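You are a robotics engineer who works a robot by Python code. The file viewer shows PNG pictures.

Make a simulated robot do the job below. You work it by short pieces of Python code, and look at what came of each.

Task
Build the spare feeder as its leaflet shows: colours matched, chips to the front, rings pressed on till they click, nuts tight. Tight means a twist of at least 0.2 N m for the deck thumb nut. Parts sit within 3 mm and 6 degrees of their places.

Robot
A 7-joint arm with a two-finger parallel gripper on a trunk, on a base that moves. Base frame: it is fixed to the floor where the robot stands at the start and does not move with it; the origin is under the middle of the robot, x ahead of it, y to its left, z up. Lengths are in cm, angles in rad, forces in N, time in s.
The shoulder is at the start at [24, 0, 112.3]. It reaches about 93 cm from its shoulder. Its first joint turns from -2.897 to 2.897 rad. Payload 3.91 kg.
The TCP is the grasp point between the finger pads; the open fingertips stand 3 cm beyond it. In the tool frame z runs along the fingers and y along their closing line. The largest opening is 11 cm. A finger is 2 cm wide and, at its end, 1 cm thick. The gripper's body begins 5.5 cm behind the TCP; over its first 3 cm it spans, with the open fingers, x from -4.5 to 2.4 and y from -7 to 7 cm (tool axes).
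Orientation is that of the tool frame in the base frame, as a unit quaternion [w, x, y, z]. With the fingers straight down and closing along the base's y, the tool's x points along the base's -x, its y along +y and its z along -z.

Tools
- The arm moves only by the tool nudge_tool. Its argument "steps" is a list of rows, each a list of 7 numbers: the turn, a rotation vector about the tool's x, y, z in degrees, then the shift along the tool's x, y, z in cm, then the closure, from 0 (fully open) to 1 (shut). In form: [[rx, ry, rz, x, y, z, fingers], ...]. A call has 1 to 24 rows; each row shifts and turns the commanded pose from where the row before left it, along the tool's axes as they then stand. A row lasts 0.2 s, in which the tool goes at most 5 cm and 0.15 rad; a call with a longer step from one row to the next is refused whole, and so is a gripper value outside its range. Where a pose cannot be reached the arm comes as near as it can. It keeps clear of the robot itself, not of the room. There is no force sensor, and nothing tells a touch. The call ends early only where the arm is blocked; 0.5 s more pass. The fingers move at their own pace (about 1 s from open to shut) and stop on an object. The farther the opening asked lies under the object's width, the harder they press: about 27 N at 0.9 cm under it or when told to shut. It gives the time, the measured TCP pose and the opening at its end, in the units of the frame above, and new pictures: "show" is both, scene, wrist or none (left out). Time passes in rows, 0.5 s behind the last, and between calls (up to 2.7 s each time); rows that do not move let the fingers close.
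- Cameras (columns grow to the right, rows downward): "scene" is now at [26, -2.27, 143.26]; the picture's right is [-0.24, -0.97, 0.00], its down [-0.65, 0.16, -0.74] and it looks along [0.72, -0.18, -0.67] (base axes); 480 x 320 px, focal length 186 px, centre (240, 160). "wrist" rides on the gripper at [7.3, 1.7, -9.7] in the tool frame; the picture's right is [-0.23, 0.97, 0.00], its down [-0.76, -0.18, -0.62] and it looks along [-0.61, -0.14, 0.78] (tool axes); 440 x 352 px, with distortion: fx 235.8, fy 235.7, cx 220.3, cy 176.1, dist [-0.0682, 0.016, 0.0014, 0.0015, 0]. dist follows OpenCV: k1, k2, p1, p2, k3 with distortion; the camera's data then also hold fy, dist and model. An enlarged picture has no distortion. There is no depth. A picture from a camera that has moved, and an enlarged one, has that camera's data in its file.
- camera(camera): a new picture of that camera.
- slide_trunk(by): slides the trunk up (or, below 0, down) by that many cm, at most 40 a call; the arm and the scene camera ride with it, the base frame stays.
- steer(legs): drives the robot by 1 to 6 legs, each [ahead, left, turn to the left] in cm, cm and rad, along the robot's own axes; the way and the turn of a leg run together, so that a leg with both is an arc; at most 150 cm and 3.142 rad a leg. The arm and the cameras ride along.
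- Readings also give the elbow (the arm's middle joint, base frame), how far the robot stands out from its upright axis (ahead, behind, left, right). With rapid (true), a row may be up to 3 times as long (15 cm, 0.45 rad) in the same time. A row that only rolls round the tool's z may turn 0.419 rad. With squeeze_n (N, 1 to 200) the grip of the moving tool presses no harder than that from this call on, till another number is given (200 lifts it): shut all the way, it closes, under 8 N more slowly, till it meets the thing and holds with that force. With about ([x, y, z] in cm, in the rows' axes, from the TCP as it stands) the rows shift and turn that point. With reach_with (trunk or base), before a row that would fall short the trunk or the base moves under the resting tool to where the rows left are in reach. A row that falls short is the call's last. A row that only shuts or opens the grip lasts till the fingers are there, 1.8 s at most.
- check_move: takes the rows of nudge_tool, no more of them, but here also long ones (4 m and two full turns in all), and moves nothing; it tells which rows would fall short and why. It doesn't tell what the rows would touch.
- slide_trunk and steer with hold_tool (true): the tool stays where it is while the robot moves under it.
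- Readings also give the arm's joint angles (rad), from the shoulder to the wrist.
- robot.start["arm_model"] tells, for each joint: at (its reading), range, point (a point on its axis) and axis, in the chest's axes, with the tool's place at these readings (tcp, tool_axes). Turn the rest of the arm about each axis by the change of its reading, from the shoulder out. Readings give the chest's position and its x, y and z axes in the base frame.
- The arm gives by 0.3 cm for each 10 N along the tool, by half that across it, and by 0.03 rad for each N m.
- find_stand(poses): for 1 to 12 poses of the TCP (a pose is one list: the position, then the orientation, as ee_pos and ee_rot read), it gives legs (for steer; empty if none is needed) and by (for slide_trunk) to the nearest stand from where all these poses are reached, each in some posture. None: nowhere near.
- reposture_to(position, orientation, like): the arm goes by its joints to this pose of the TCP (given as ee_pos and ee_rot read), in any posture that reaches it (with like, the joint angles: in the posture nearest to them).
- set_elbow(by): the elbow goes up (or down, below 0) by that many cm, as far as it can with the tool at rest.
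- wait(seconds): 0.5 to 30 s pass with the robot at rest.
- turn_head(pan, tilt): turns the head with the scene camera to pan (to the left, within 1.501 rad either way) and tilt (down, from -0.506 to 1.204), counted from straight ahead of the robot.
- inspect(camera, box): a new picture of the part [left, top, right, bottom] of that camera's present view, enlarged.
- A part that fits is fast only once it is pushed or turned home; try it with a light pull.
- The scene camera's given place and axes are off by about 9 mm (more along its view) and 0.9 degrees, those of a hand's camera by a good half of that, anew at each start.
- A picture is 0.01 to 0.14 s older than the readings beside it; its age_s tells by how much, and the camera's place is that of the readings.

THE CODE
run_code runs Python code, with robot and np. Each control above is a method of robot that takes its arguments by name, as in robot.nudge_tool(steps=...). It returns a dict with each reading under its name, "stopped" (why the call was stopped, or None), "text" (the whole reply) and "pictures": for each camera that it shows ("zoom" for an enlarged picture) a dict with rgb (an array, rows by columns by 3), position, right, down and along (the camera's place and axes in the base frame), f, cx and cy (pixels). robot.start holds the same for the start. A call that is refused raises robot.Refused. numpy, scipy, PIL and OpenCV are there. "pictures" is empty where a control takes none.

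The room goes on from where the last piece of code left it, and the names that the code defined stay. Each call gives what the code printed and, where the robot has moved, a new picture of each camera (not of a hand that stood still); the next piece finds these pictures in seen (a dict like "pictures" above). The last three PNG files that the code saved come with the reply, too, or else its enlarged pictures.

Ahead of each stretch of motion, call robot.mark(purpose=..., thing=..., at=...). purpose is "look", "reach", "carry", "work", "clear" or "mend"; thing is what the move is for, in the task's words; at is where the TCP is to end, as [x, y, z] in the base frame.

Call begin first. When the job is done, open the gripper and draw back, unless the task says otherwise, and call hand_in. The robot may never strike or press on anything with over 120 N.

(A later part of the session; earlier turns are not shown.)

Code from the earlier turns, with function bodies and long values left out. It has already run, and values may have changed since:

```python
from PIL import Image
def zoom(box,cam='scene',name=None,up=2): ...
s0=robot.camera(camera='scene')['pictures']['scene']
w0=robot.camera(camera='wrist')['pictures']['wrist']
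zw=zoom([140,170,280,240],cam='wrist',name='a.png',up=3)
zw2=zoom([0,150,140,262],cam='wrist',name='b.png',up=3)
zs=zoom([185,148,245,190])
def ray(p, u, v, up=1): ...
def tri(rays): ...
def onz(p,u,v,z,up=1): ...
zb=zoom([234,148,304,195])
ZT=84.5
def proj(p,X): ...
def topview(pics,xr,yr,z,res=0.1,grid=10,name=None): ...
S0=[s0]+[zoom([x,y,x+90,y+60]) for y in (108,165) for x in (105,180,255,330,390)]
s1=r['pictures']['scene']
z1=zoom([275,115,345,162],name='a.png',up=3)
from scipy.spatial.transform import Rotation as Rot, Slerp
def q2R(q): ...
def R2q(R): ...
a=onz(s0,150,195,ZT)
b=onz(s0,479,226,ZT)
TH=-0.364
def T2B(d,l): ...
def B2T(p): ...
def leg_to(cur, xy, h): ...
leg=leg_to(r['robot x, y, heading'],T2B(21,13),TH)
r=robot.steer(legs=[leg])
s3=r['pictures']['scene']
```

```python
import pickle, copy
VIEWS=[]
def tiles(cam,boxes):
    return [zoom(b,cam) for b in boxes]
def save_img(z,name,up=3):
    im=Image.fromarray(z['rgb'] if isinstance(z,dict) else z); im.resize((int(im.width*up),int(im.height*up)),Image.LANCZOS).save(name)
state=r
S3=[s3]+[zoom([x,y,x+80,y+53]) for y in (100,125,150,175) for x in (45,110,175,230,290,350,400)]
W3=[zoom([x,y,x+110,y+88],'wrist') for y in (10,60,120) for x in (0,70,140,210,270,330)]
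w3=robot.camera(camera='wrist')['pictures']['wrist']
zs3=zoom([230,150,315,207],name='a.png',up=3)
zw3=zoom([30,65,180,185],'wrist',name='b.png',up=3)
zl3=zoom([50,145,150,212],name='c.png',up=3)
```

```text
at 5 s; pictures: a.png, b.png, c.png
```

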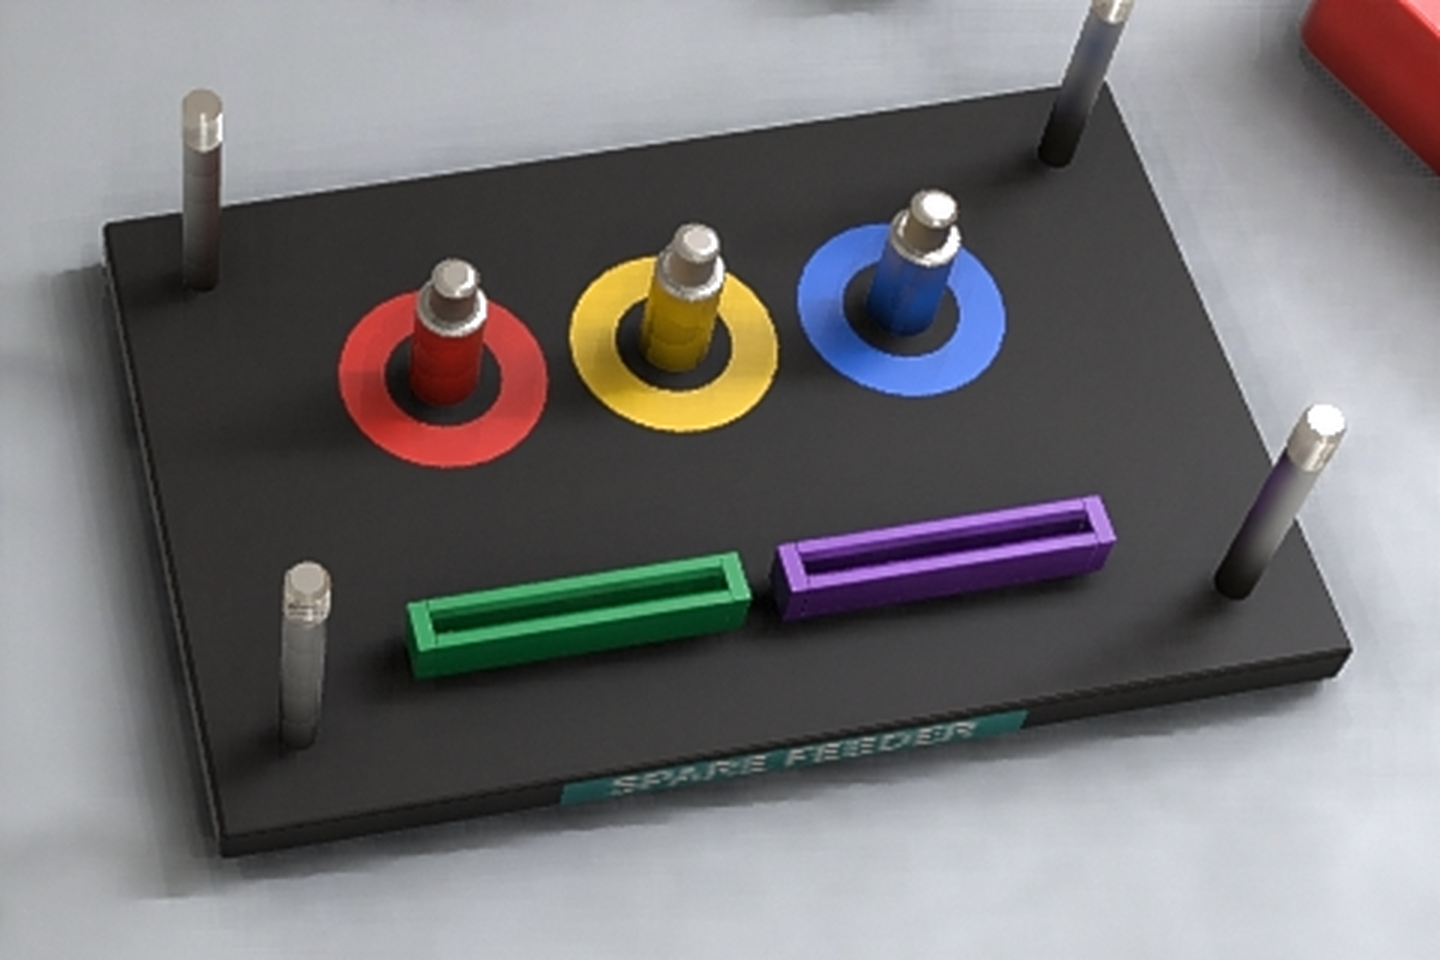

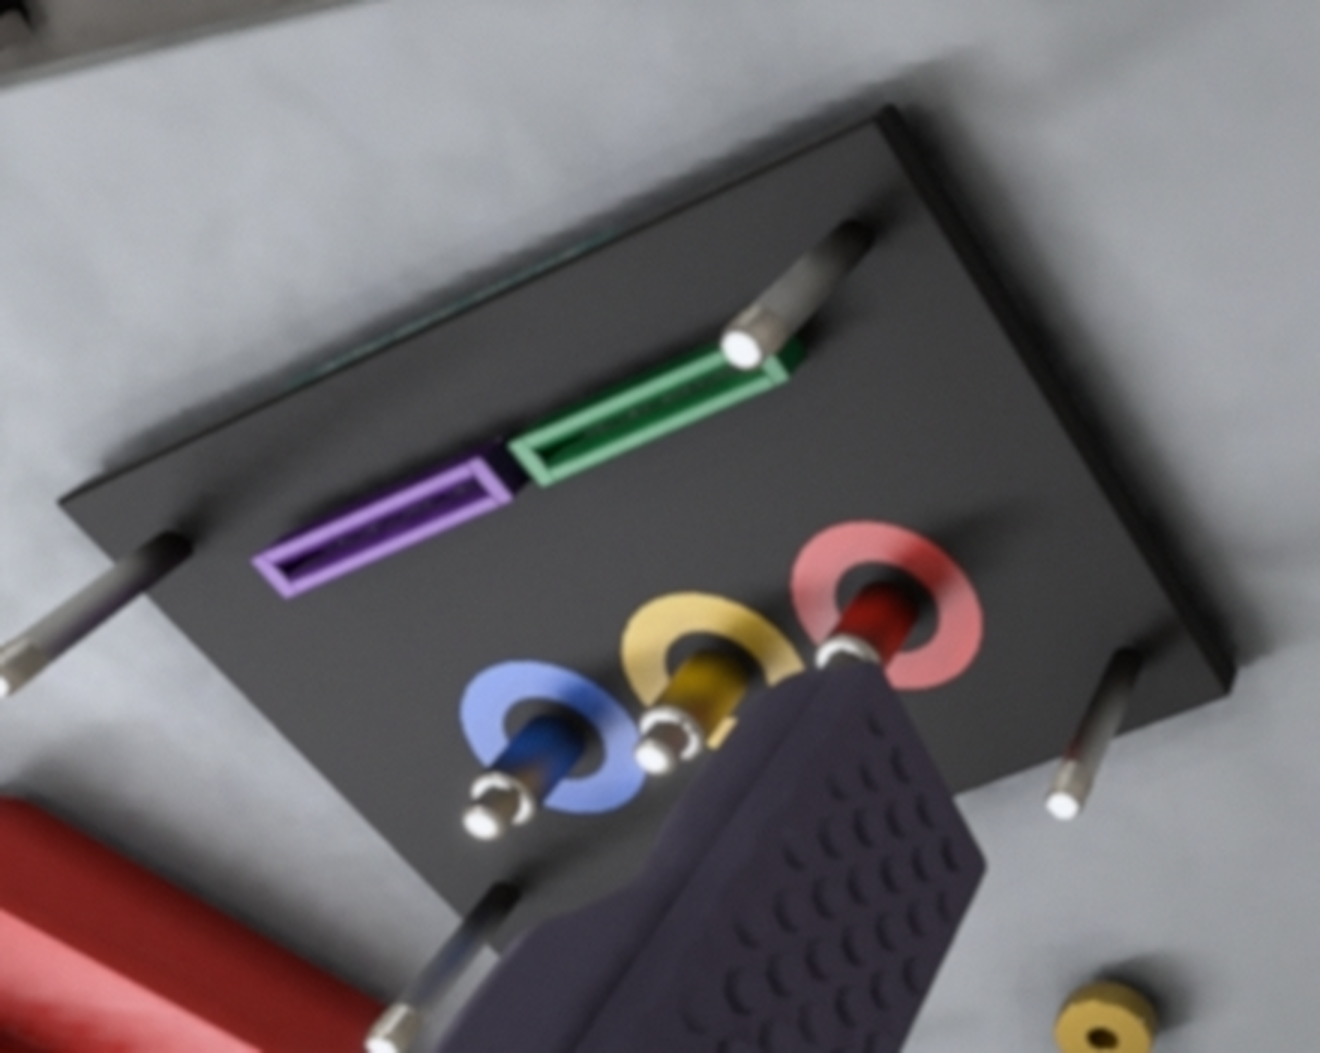

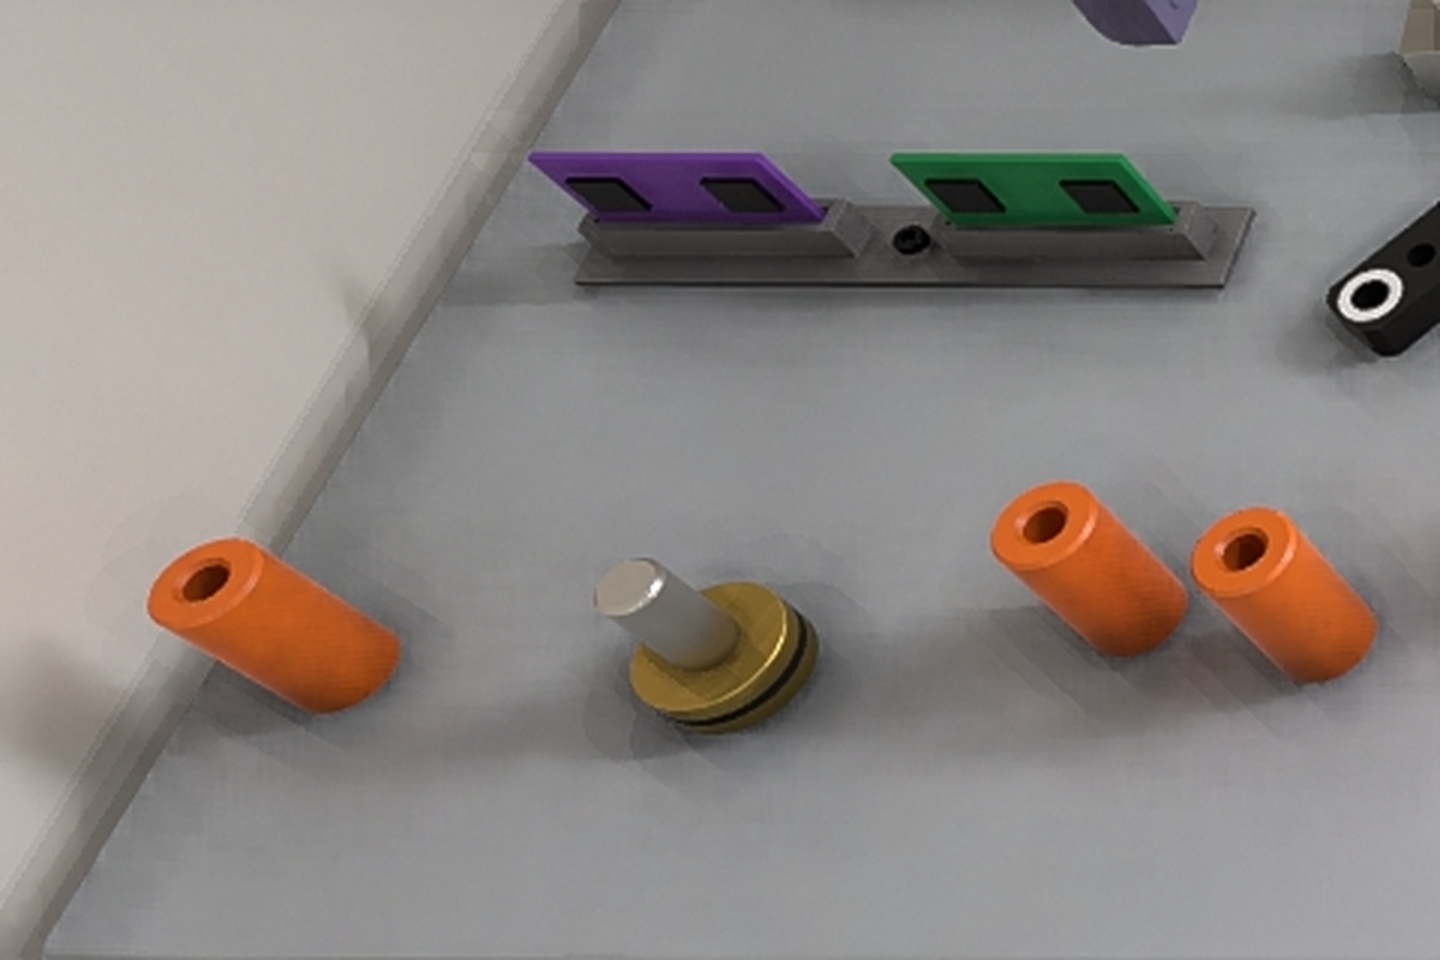

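```python
from scipy.optimize import least_squares
from scipy.sparse import lil_matrix
ST={}   # state id -> dict(cam, position, Rc)
OBS=[]  # (sid, point name, x, y, sigma)  normalised coords
def camR(p): return np.stack([p['right'],p['down'],p['along']],1).astype(float)
def orth(R):
    u,_,vt=np.linalg.svd(R);return u@vt
def reg(sid,cam,p):
    if sid not in ST: ST[sid]=dict(cam=cam,o=np.array(p['position'],float),R=orth(camR(p)))
def addobs(sid,cam,p,pts,up=3,sig=0.7):
    reg(sid,cam,p)
    global OBS
    for n,(u,v) in pts.items():
        u=(u+0.5)/up-0.5;v=(v+0.5)/up-0.5
        OBS=[o for o in OBS if not(o[0]==sid and o[1]==n)]
        OBS.append((sid,n,(u-p['cx'])/p['f'],(v-p['cy'])/p['f'],sig/p['f']))
CAL={'wrist':np.zeros(6),'scene':np.zeros(6)};DS={};PTS={}
def corr(o,R,c):
    return o+R@c[:3], R@Rot.from_rotvec(c[3:]).as_matrix()
def campose(sid,cal=None,ds=None):
    s=ST[sid];cal=CAL if cal is None else cal;ds=DS if ds is None else ds
    o,R=corr(s['o'],s['R'],cal[s['cam']])
    return corr(o,R,ds.get(sid,np.zeros(6)))
def fixcam(p,cam,sid=None):
    q=dict(p);o,R=corr(np.array(p['position'],float),orth(camR(p)),CAL[cam])
    if sid in DS:o,R=corr(o,R,DS[sid])
    q.update(position=o,right=R[:,0],down=R[:,1],along=R[:,2]);return q
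SIG={'wrist':np.array([.05]*3+[.002]*3),'scene':np.array([.1]*3+[.002]*3)}
PRI={'wrist':np.array([.35]*3+[.006]*3),'scene':np.array([.6,.6,.9]+[.011]*3)}
EXTRA=[]
def BA(verbose=True):
    sids=list(ST);names=sorted({o[1] for o in OBS if len({q[0] for q in OBS if q[1]==o[1]})>1})
    ob=[o for o in OBS if o[1] in names]
    for n in names:
        if n not in PTS:
            rs=[]
            for o in ob:
                if o[1]==n:
                    c,R=campose(o[0]);d=R@np.array([o[2],o[3],1]);rs.append((c,d/np.linalg.norm(d)))
            PTS[n]=tri(rs)[0]
    si=np.array([sids.index(o[0]) for o in ob]);pi=np.array([names.index(o[1]) for o in ob]);M=np.array([o[2:] for o in ob])
    O0=np.array([ST[s]['o'] for s in sids]);R0=np.array([ST[s]['R'] for s in sids]);isw=np.array([ST[s]['cam']=='wrist' for s in sids])
    sg=np.array([ST[s].get('sig',SIG[ST[s]['cam']]) for s in sids]);ns=len(sids)
    x0=np.concatenate([CAL['wrist'],CAL['scene']]+[DS.get(s,np.zeros(6)) for s in sids]+[PTS[n] for n in names])
    def f(x):
        c=np.where(isw[:,None],x[:6],x[6:12]);d=x[12:12+6*ns].reshape(-1,6);P=x[12+6*ns:].reshape(-1,3)
        O=O0+np.einsum('nij,nj->ni',R0,c[:,:3]);R=R0@Rot.from_rotvec(c[:,3:]).as_matrix()
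        O=O+np.einsum('nij,nj->ni',R,d[:,:3]);R=R@Rot.from_rotvec(d[:,3:]).as_matrix()
        Xc=np.einsum('nji,nj->ni',R[si],P[pi]-O[si])
        e=(Xc[:,:2]/Xc[:,2:]-M[:,:2])/M[:,2:]
        n2=(e**2).sum(1,keepdims=True);e=e*np.sqrt(2*4*(np.sqrt(1+n2/4)-1)/(n2+1e-12))
        PP=dict(zip(names,P));ex=[np.atleast_1d(g(PP,x[:6])) for g in EXTRA]
        return np.concatenate([e.ravel(),(d/sg).ravel(),x[:6]/PRI['wrist'],x[6:12]/PRI['scene']]+ex)
    s=least_squares(f,x0,x_scale='jac',method='lm');x=s.x
    CAL['wrist']=x[:6];CAL['scene']=x[6:12]
    for i,k in enumerate(sids):DS[k]=x[12+6*i:18+6*i]
    for i,n in enumerate(names):PTS[n]=x[12+6*ns+3*i:15+6*ns+3*i]
    C=np.linalg.inv(s.jac.T@s.jac);sd=np.sqrt(np.diag(C))
    e=s.fun[:2*len(ob)].reshape(-1,2)
    if verbose:
        print('rms',np.sqrt((e**2).mean()).round(2),'n',len(ob))
        for k,i in(('wrist',0),('scene',6)):print(k,x[i:i+3],np.degrees(x[i+3:i+6]),'+-',sd[i:i+3],np.degrees(sd[i+3:i+6]))
        for o,ee in zip(ob,e):
            if np.hypot(*ee)>2.5:print('  out',o[:2],ee)
    return s
addobs('s0','scene',zb,dict(pBL=(134,357),pBR=(1147,317),pFR=(1328,815),pFL=(170,873),gBL=(378,677),gBR=(710,662),gFR=(717,697),gFL=(381,714),vBL=(750,661),vBR=(1080,646),vFR=(1091,683),vFL=(757,698),sBL=(224,193),sBR=(1133,160),sFL=(263,574),sFR=(1275,530),tR=(454,380),tY=(695,372),tB=(933,362)))
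addobs('s3','scene',zs3,dict(pBL=(104,225),pBR=(1106,84),pFR=(1352,648),pFL=(222,836),gBL=(408,603),gBR=(737,552),gFR=(751,594),gFL=(419,649),vBL=(774,545),vBR=(1098,495),vFR=(1116,538),vFL=(789,590),sBL=(202,104),sFL=(307,578),sFR=(1325,420),tR=(455,274),tY=(697,239),tB=(934,205)))
addobs('w3','wrist',zw3,dict(pFL=(877,119),pFR=(58,500),pBL=(1229,692),gBL=(789,377),gBR=(546,486),gFR=(511,445),vFL=(479,457),vBL=(513,497),vBR=(288,598),vFR=(252,560),sFL=(741,348),sBL=(1063,803),sBR=(381,1043),tY=(653,757),tB=(482,821)))
addobs('w0','wrist',zw2,dict(sFR=(190,535),pFR=(260,317),pBL=(1232,660),vFR=(431,421),vBR=(451,447)))
addobs('w0','wrist',zw,dict(wash=(260,526),ring1=(532,514)))
addobs('s0','scene',zs,dict(wash=(729,675),ring1=(317,709),ring2=(1001,98),padBL=(482,237),padBR=(957,254),padFR=(923,445),padFL=(426,430)))
zl0=dict(S0[0])
addobs('s3','scene',zl3,dict(cvL=(528,157),cvR=(761,157),cgL=(890,159),cgR=(1122,158),sp1=(1243,549),sp2=(1044,522),sp4=(206,582),hole1=(1370,295)))
BA()
for n in PTS:print(n,PTS[n],B2T(PTS[n]))
za=zoom([185,35,315,139],'wrist',name='a.png');zb3=zoom([310,10,440,125],'wrist',name='b.png');zc=zoom([140,130,230,200],name='c.png')
```

```text
rms 0.36 n 61
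wrist [ 0.    0.09 -0.11] [-0.24  0.   -0.5 ] +- [0.32 0.29 0.31] [0.26 0.27 0.26]
scene [-0.04 -0.24  1.48] [ 0.52 -0.06  0.78] +- [0.37 0.37 0.38] [0.3  0.32 0.27]
gBL [ 73.52 -18.92  87.66] [75.44  8.5 ]
gBR [ 72.25 -25.2   87.59] [76.49  2.17]
gFL [ 72.51 -18.67  87.79] [74.41  8.37]
gFR [ 71.27 -24.95  87.73] [75.48  2.06]
pBL [ 84.59 -16.98  86.44] [85.09 14.24]
pBR [ 79.84 -38.19  86.7 ] [88.21 -7.26]
pFL [ 71.03 -14.14  86.31] [71.41 12.08]
pFR [ 66.53 -35.48  86.45] [74.8  -9.47]
ring1 [81.6   1.87 86.32] [75.59 30.8 ]
sBL [ 82.55 -18.37  92.49] [83.68 12.22]
sBR [ 78.62 -36.24  92.61] [86.37 -5.87]
sFL [ 72.32 -16.22  92.52] [73.36 10.59]
sFR [ 68.45 -34.1   92.65] [76.11 -7.49]
tB [ 76.48 -31.32  90.2 ] [82.61 -2.04]
tR [ 78.54 -22.    90.13] [81.23  7.4 ]
tY [ 77.51 -26.69  90.14] [81.93  2.65]
vBL [ 72.02 -25.9   87.71] [76.52  1.44]
vBR [ 70.73 -32.18  87.69] [77.56 -4.89]
vFL [ 71.05 -25.66  87.77] [75.53  1.31]
vFR [ 69.76 -31.95  87.75] [76.56 -5.02]
wash [80.92 -5.38 85.87] [77.53 23.78]
at 5 s; pictures: a.png, b.png, c.png
```

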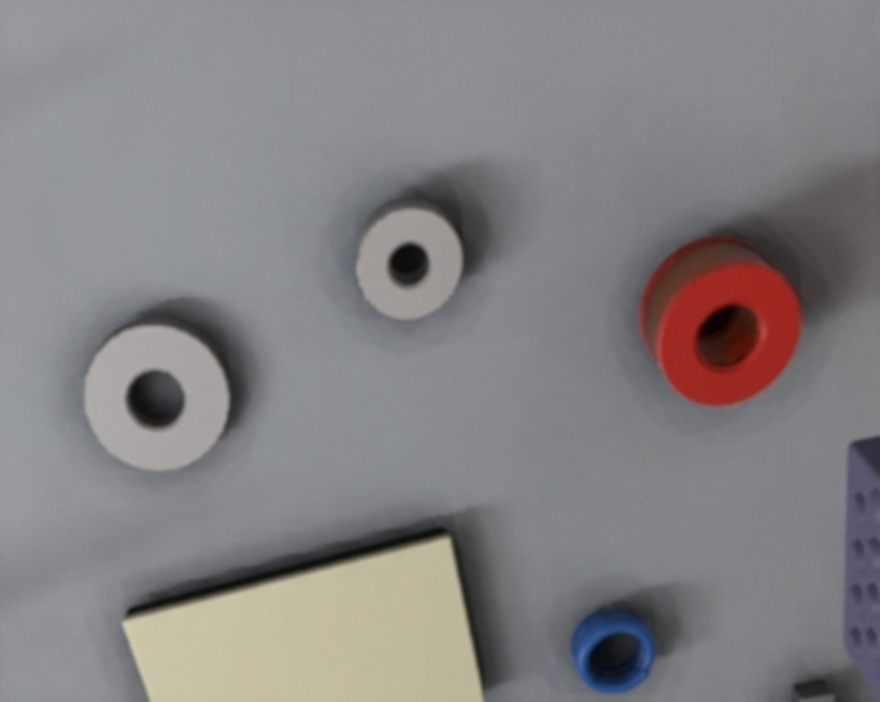

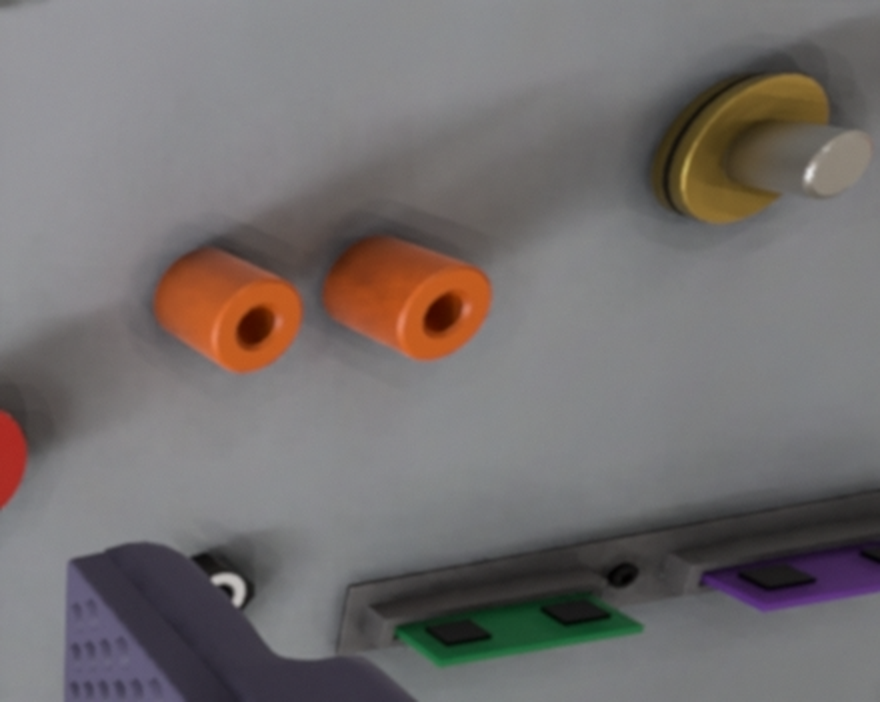

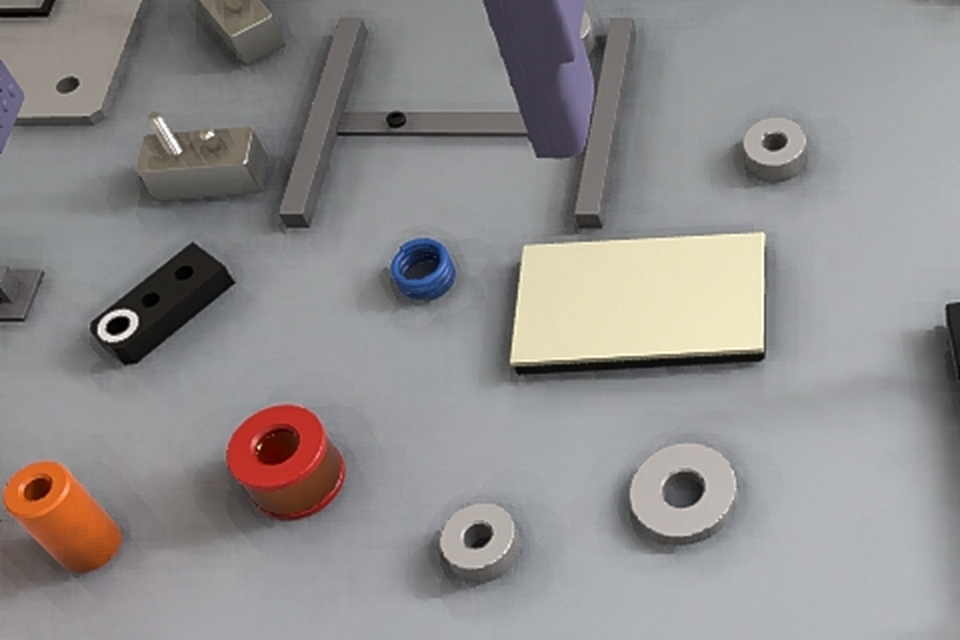

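```python
addobs('w3','wrist',za,dict(wash=(156,398),ring1=(409,263),coilR=(728,336),padFL=(450,535),padFR=(123,622)),up=2)
addobs('w3','wrist',zb3,dict(sp1=(256,326),sp2=(444,313),cgR=(443,665),cgL=(643,629),cvR=(767,609),pist=(838,163)),up=2)
addobs('s3','scene',zc,dict(wash=(684,488),ring1=(478,535),coilR=(277,444),padFL=(511,362),padFR=(765,349),padBR=(766,233),padBL=(523,245),ring2=(775,141)),up=2)
addobs('s3','scene',zl3,dict(pist=(630,588)))
def same_z(names,s=0.02):
    def g(P,c):
        z=np.array([P[n][2] for n in names if n in P]);return (z-z.mean())/s
    return g
EXTRA=[same_z(['pBL','pBR','pFL','pFR']),same_z(['gBL','gBR','gFL','gFR','vBL','vBR','vFL','vFR']),same_z(['sBL','sBR','sFL','sFR']),same_z(['tR','tY','tB']),same_z(['padBL','padBR','padFL','padFR']),same_z(['sp1','sp2','sp3','sp4']),same_z(['ring1','ring2','ring3']),same_z(['cgL','cgR','cvL','cvR'],0.04)]
BA()
for n in PTS:print(n,PTS[n],B2T(PTS[n]))
q=fixcam(zl3,'scene','s3')
print('sp4',B2T(onz(q,206,582,PTS['sp1'][2],3)),'cvL',B2T(onz(q,528,157,PTS['cgL'][2],3)))
print('edge',B2T(onz(q,45,950,85,3)),B2T(onz(q,620,0,85,3)))
```

```text
rms 0.44 n 91
wrist [0.02 0.07 0.04] [-0.31  0.1  -0.55] +- [0.31 0.28 0.3 ] [0.19 0.18 0.21]
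scene [-0.08 -0.58  1.59] [ 0.29 -0.16  0.74] +- [0.31 0.33 0.32] [0.23 0.24 0.22]
gBL [ 73.66 -18.8   87.69] [75.53  8.66]
gBR [ 72.38 -25.04  87.68] [76.56  2.37]
gFL [ 72.73 -18.59  87.69] [74.58  8.52]
gFR [ 71.45 -24.86  87.69] [75.62  2.21]
pBL [ 84.73 -16.87  86.4 ] [85.19 14.41]
pBR [ 80.21 -38.21  86.39] [88.55 -7.15]
pFL [ 71.16 -14.02  86.39] [71.49 12.23]
pFR [ 66.74 -35.39  86.39] [74.97 -9.31]
ring1 [81.67  2.01 86.36] [75.61 30.95]
sBL [ 82.63 -18.22  92.57] [83.7  12.39]
sBR [ 78.79 -36.1   92.57] [86.48 -5.69]
sFL [ 72.46 -16.11  92.57] [73.45 10.75]
sFR [ 68.69 -34.04  92.57] [76.31 -7.36]
tB [ 76.65 -31.19  90.16] [82.73 -1.86]
tR [ 78.67 -21.86  90.16] [81.3   7.58]
tY [ 77.65 -26.55  90.16] [82.02  2.84]
vBL [ 72.2  -25.79  87.69] [76.65  1.6 ]
vBR [ 70.92 -32.05  87.68] [77.68 -4.71]
vFL [ 71.25 -25.59  87.69] [75.69  1.46]
vFR [ 69.96 -31.86  87.69] [76.72 -4.87]
wash [81.07 -5.26 85.85] [77.63 23.95]
cgL [102.22  22.83  88.8 ] [87.4  57.72]
cgR [100.16  17.6   88.79] [87.33 52.11]
coilR [87.05  7.78 87.8 ] [78.58 38.26]
cvR [103.52  25.89  88.79] [87.52 61.05]
padBL [93.95 -2.29 86.11] [88.61 31.31]
padBR [ 90.91 -11.43  86.12] [89.03 21.68]
padFL [88.61 -0.6  86.12] [83.01 30.98]
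padFR [85.7  -9.74 86.11] [83.55 21.41]
pist [91.15 27.67 89.43] [75.33 58.31]
ring2 [ 95.18 -13.2   86.36] [93.64 21.55]
sp1 [87.   15.13 89.73] [75.91 45.11]
sp2 [89.3  19.14 89.73] [76.64 49.68]
sp4 [75.45 67.32] cvL [87.62 66.75]
edge [69.12 71.03] [95.96 70.73]
at 5 s; pictures: none, as the robot has not moved
```

```python
def toolR(psi,tilt=0.0):
    a=TH+np.radians(psi)
    x=-np.array([np.cos(a),np.sin(a),0]);z=np.array([0,0,-1.]);y=np.cross(z,x)
    return np.stack([x,y,z],1)@Rot.from_rotvec([0,np.radians(tilt),0]).as_matrix()
def P3(d,l,z): return np.array([*T2B(d,l),z])
def T3(p): return np.array([*B2T(p),p[2]])
def psi_of(R): return np.degrees(np.arctan2(R[1,1],R[0,1])-np.pi/2-TH+np.pi)%360-180
def grip_for(w): return float(np.clip(1-w/11.0,0,1))
CMD=dict(p=np.array(state['ee_pos'],float),R=q2R(state['ee_rot']),g=0.0)
LOG=[]
def plan(wps,v=4.5,w=0.14,blend=4.0,ease=True,start=None):
    """wps: list of (p,R or None,grip or None[,speed]); returns sampled poses"""
    s=start or CMD
    P=[s['p']];RR=[s['R']];G=[s['g']];V=[]
    for wp in wps:
        P.append(np.array(wp[0],float));RR.append(wp[1] if wp[1] is not None else RR[-1]);G.append(wp[2] if wp[2] is not None else G[-1]);V.append(wp[3] if len(wp)>3 else v)
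    n=len(wps);K=60;pts=[];Rs=[];gs=[];vs=[]
    L=[np.linalg.norm(P[i+1]-P[i]) for i in range(n)]
    for i in range(n):
        dr=Rot.from_matrix(RR[i].T@RR[i+1]).as_rotvec()
        for t in np.arange(1 if i else 0,K+1)/K:
            p=P[i]+(P[i+1]-P[i])*t
            for j,dist in((i,t*L[i]),(i+1,(1-t)*L[i])):
                if 0<j<n and min(L[j-1],L[j])>1e-6:
                    b=min(blend,L[j-1]/2,L[j]/2)
                    if dist<b:
                        u0=(P[j]-P[j-1])/L[j-1];u1=(P[j+1]-P[j])/L[j]
                        p=p+(u1-u0)*(b-dist)**2/(4*b)
            pts.append(p);Rs.append(RR[i]@Rot.from_rotvec(dr*t).as_matrix());gs.append(G[i]+(G[i+1]-G[i])*t);vs.append(V[i])
    pts=np.array(pts);Rs=Rot.from_matrix(np.array(Rs));gs=np.array(gs)
    dl=np.linalg.norm(np.diff(pts,axis=0),axis=1);da=(Rs[:-1].inv()*Rs[1:]).magnitude()
    c=np.concatenate([[0],np.cumsum(np.maximum(np.maximum(dl/np.array(vs[1:]),da/w),1e-6))])
    T=c[-1]
    if ease and T>1.5:
        N=int(np.ceil(T+1.0));wt=np.ones(N);wt[0]=wt[-1]=0.5
    else:
        N=max(1,int(np.ceil(T)));wt=np.ones(N)
    cs=np.minimum(np.cumsum(wt)/wt.sum()*T,T);sl=Slerp(c,Rs)
    return [(np.array([np.interp(x,c,pts[:,k]) for k in range(3)]),sl(x).as_matrix(),float(np.interp(x,c,gs))) for x in cs]
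def to_rows(poses,start=None):
    s=start or CMD;p,R=s['p'],s['R'];rows=[]
    for q,Q,g in poses:
        rows.append([*map(float,np.degrees(Rot.from_matrix(R.T@Q).as_rotvec())),*map(float,R.T@(q-p)),float(np.clip(g,0,1))]);p,R=q,Q
    return rows
NS=[10]
def report(r):
    p=np.array(r['ee_pos']);R=q2R(r['ee_rot'])
    print('t',r['clock'],'tcp',T3(p),'psi %.2f'%psi_of(R),'err',T3(p-CMD['p']),np.degrees(Rot.from_matrix(CMD['R'].T@R).as_rotvec()),'open',r['opening'],'q',np.array(r['joint angles']),'elbow',T3(np.array(r['elbow'])),'chest z',r['chest position'][2],'' if not r['stopped'] else 'STOP '+str(r['stopped']))
def run(poses,**kw):
    global state
    for i in range(0,len(poses),24):
        ps=poses[i:i+24];r=robot.nudge_tool(steps=to_rows(ps),**kw)
        CMD.update(p=ps[-1][0],R=ps[-1][1],g=ps[-1][2]);state=r;NS[0]+=1
        LOG.append((NS[0],copy.deepcopy(CMD),{k:v for k,v in r.items() if k!='pictures'}))
        if r['stopped']:
            print(r['text']);report(r);raise RuntimeError('stopped')
    report(r);return r
def go(wps,v=4.5,w=0.14,blend=4.0,ease=True,**kw): return run(plan(wps,v,w,blend,ease),**kw)
def chk(wps,**kw):
    r=robot.check_move(steps=to_rows(plan(wps,**kw))[:24]);print(r['text'])
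wps=[(P3(87.35,54.9,97),toolR(90),grip_for(3.5))]
print(len(plan(wps)));chk(wps)
robot.mark(purpose='reach',thing='green card',at=list(P3(87.35,54.9,90.5)))
r=go(wps)
```

```text
13
every row is in reach
t 8.2 tcp [87.56 54.92 96.93] psi 89.92 err [ 0.21  0.02 -0.07] [-0.09 -0.07  0.08] open 3.47 q [-1.48  1.75  1.65  1.39  1.38  1.53  1.67] elbow [ 52.23  47.86 118.65] chest z 112.1
at 8 s; pictures: scene, wrist
```

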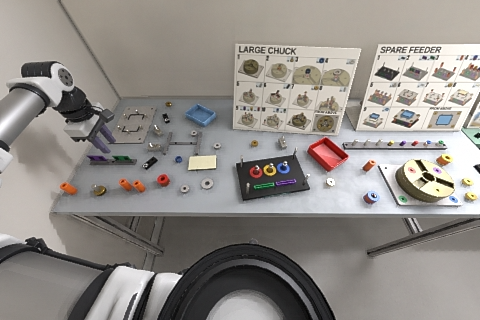

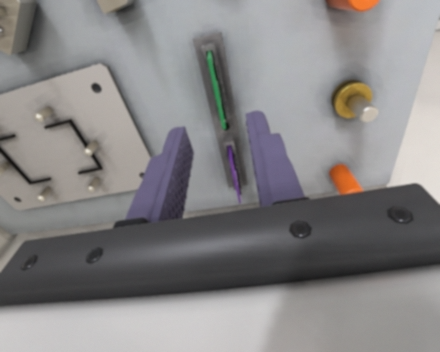

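```python
SNAP={}
def snap(extra=()):
    """store a tiled set of enlarged wrist pictures + scene tiles of the present state"""
    sid='w%d'%NS[0]
    Z=[zoom([x,y,x+125,y+100],'wrist') for y in (0,65,130) for x in (0,80,160,240,315)]
    SNAP[sid]=dict(tiles=Z,state={k:v for k,v in state.items() if k!='pictures'},cmd=copy.deepcopy(CMD))
    return sid
sid=snap();print(sid)
za=zoom([150,20,310,215],'wrist',name='a.png');zb3=zoom([0,50,170,215],'wrist',name='b.png',up=3);zc=zoom([60,100,180,180],name='c.png',up=3)
zd=zoom([300,0,440,200],'wrist',name='d.png')
```

```text
w11
at 8 s; pictures: b.png, c.png, d.png
```

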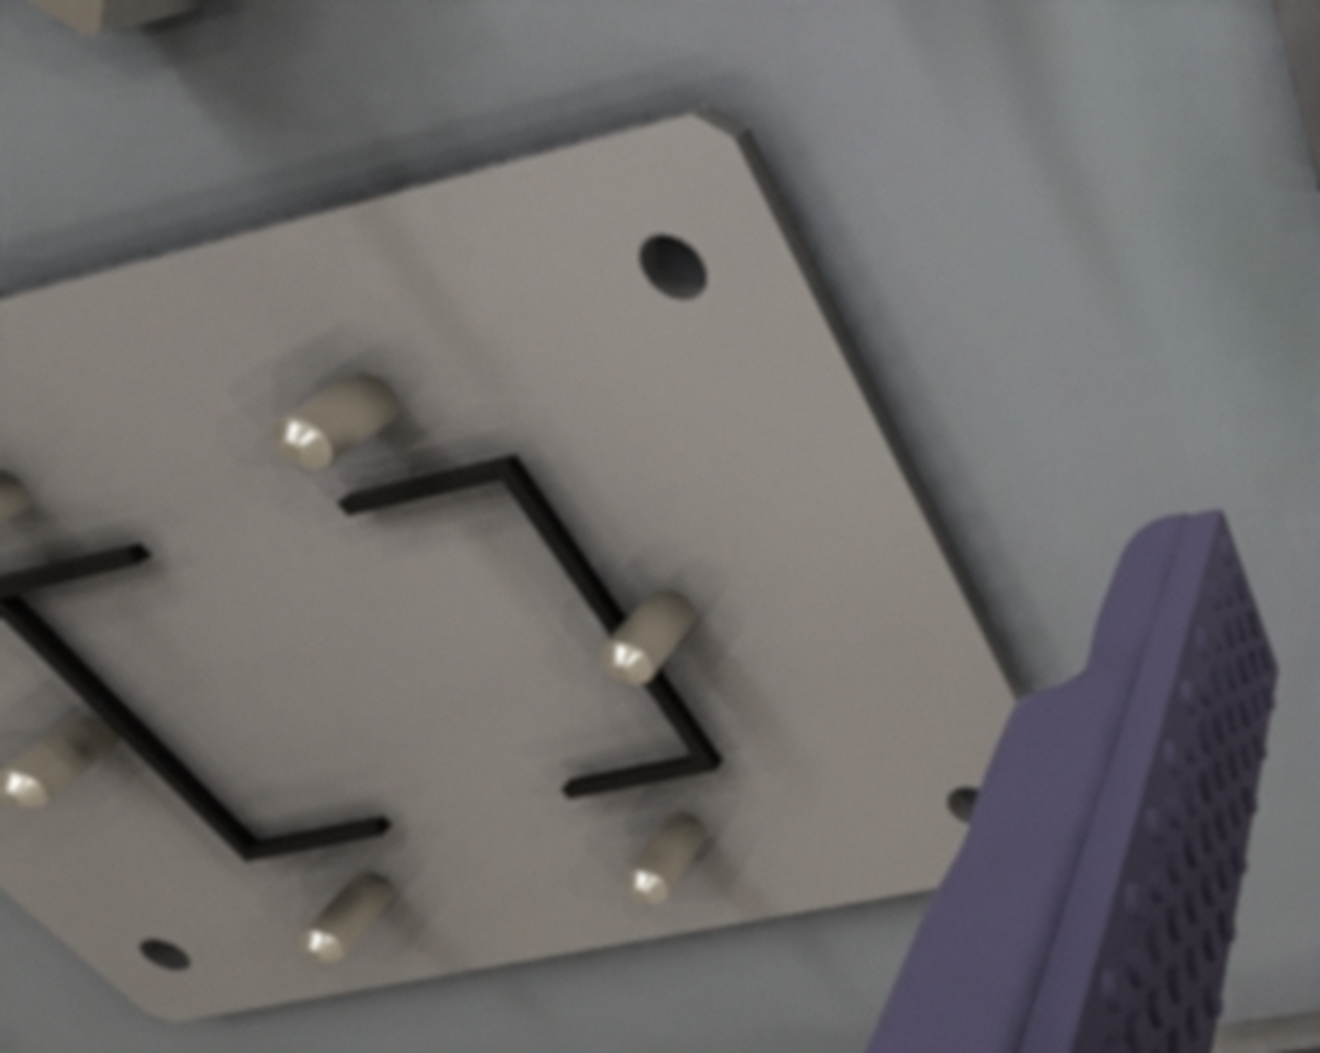

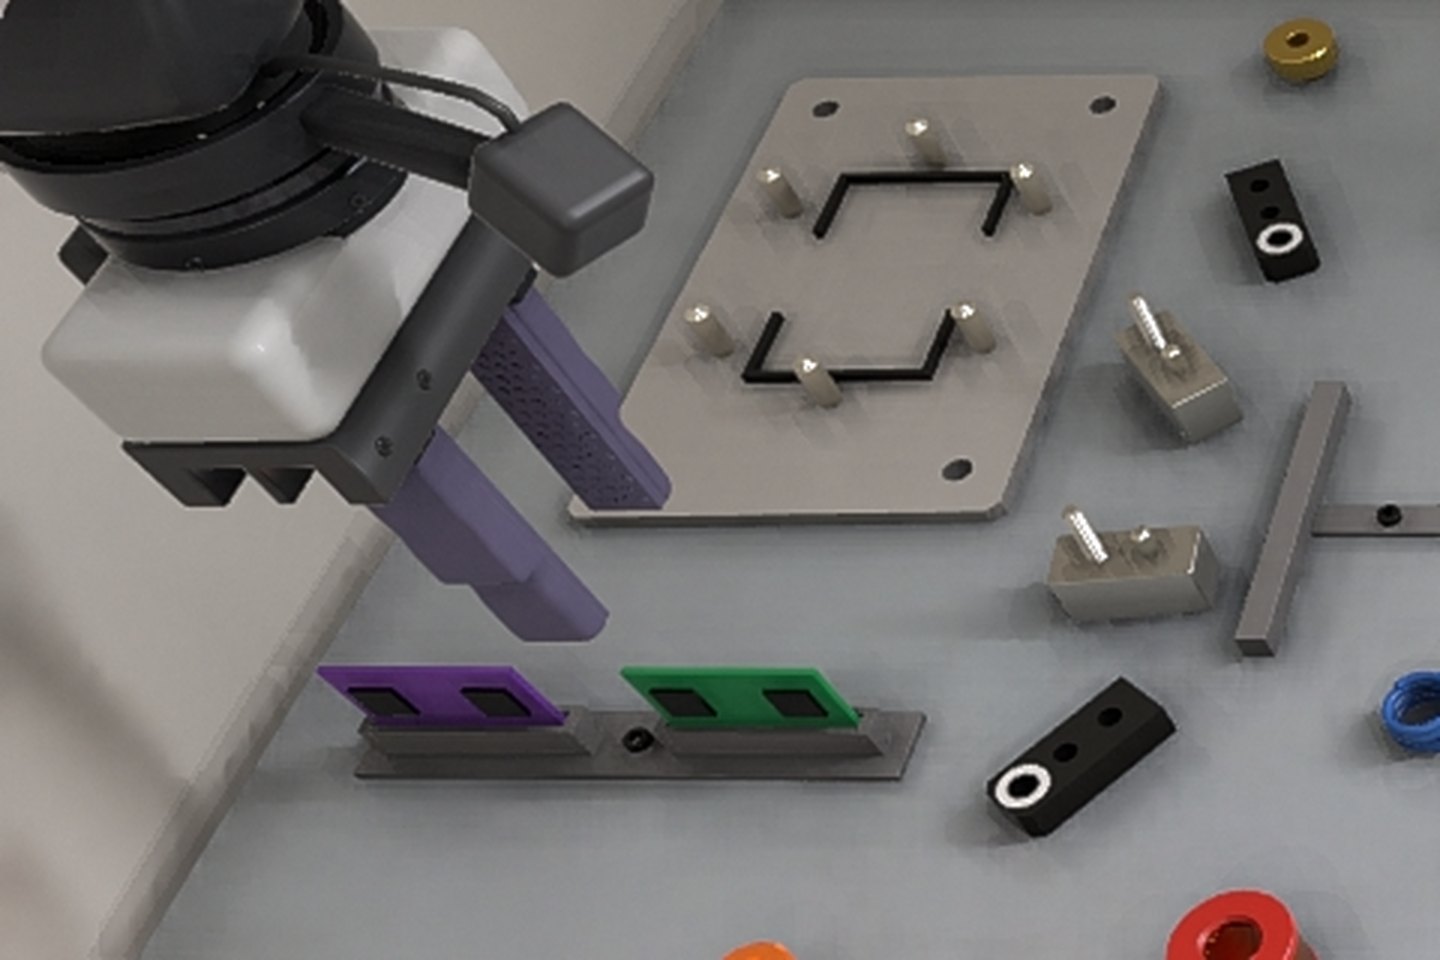

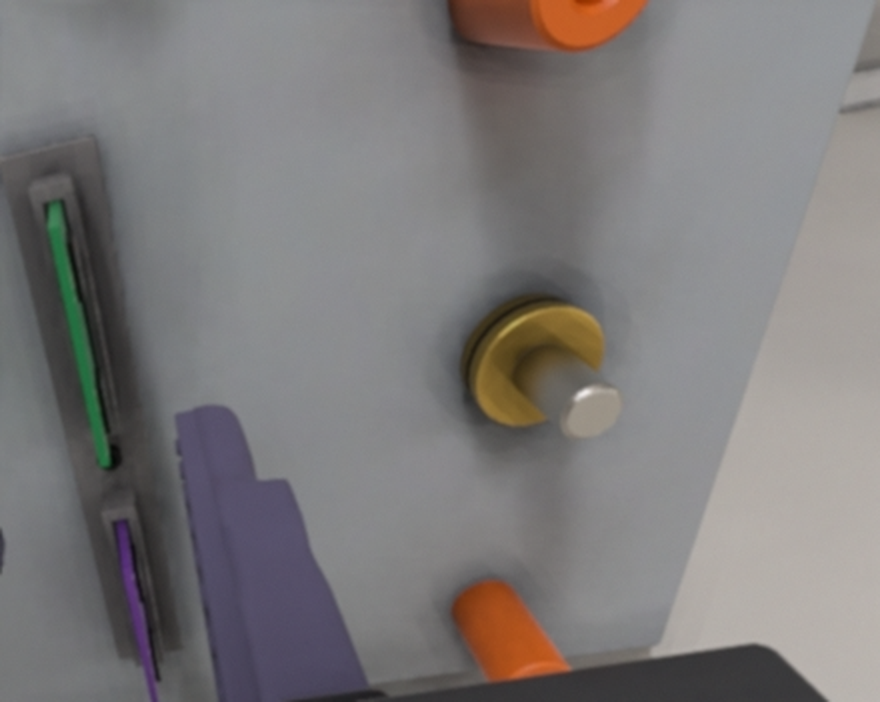

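View /workdir/runs/start0/a.png

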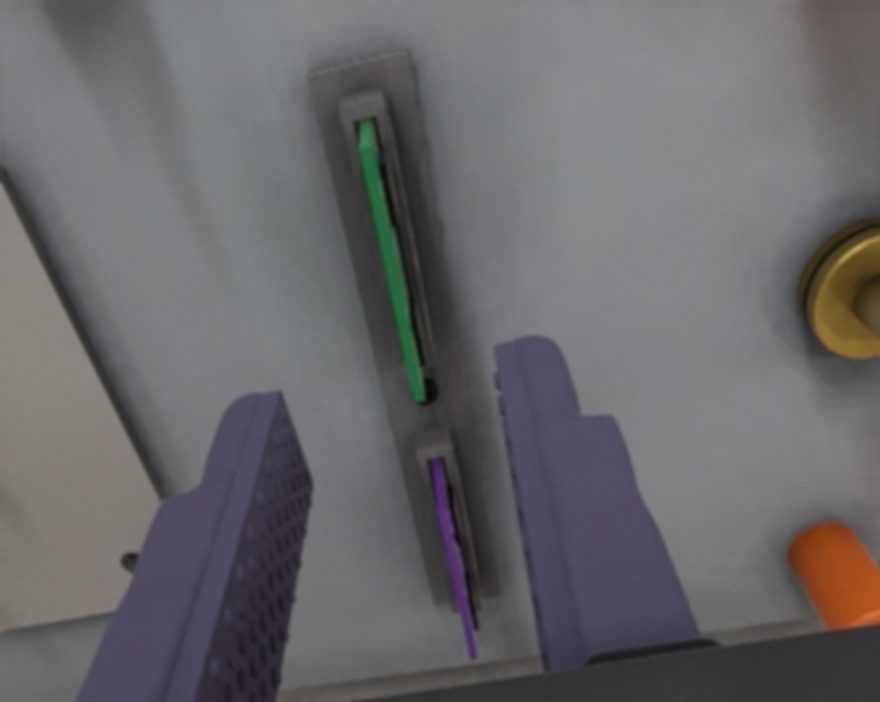

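```python
f1=zoom([160,115,270,175],'wrist',name='a.png',up=3)
f2=zoom([175,35,265,140],'wrist',name='b.png',up=3)
zmid=zc
# opening 11 tiles
def best_tile(tl,X=None,ray_=None,margin=10):
    best=None
    for t in tl:
        uv,d=proj(t,X);h,w=t['rgb'].shape[:2];m=min(uv[0,0],uv[0,1],w-uv[0,0],h-uv[0,1])
        if d[0]>0 and(best is None or m>best[0]):best=(m,t)
    return best[1]
st3=LOG[0]
print(state['ee_rot'],state['ee_pos'])
R3=q2R([0.001,0.182,0.983,0.0]);p3=np.array([76.85,0.38,116.12])
tl=best_tile(W3,p3+R3@[0,-5.5,3]);tr=best_tile(W3,p3+R3@[0,5.5,3])
save_img(np.hstack([tl['rgb'],tr['rgb']]),'c.png',2)
for pp,RR_,cam in((np.array(robot.start['ee_pos']),q2R(robot.start['ee_rot']),w0),(p3,R3,w3),(np.array(state['ee_pos']),q2R(state['ee_rot']),f1)):
    with np.printoptions(precision=4):print(RR_.T@(cam['position']-pp),(RR_.T@camR(cam)).T.ravel())
```

```text
[0.0, -0.567, 0.824, 0.001] [101.38, 20.15, 96.93]
[ 7.2664  1.8141 -9.7564] [-0.2292  0.9734  0.0022 -0.7617 -0.178  -0.6231 -0.6061 -0.1445  0.7821]
[ 7.2408  1.7607 -9.9436] [-0.227   0.9738  0.0009 -0.7622 -0.1771 -0.6228 -0.6063 -0.1421  0.7824]
[ 7.4732  1.8639 -9.8354] [-0.2255  0.9743 -0.001  -0.7628 -0.1772 -0.6218 -0.606  -0.1393  0.7832]
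at 8 s; pictures: a.png, b.png, c.png
```

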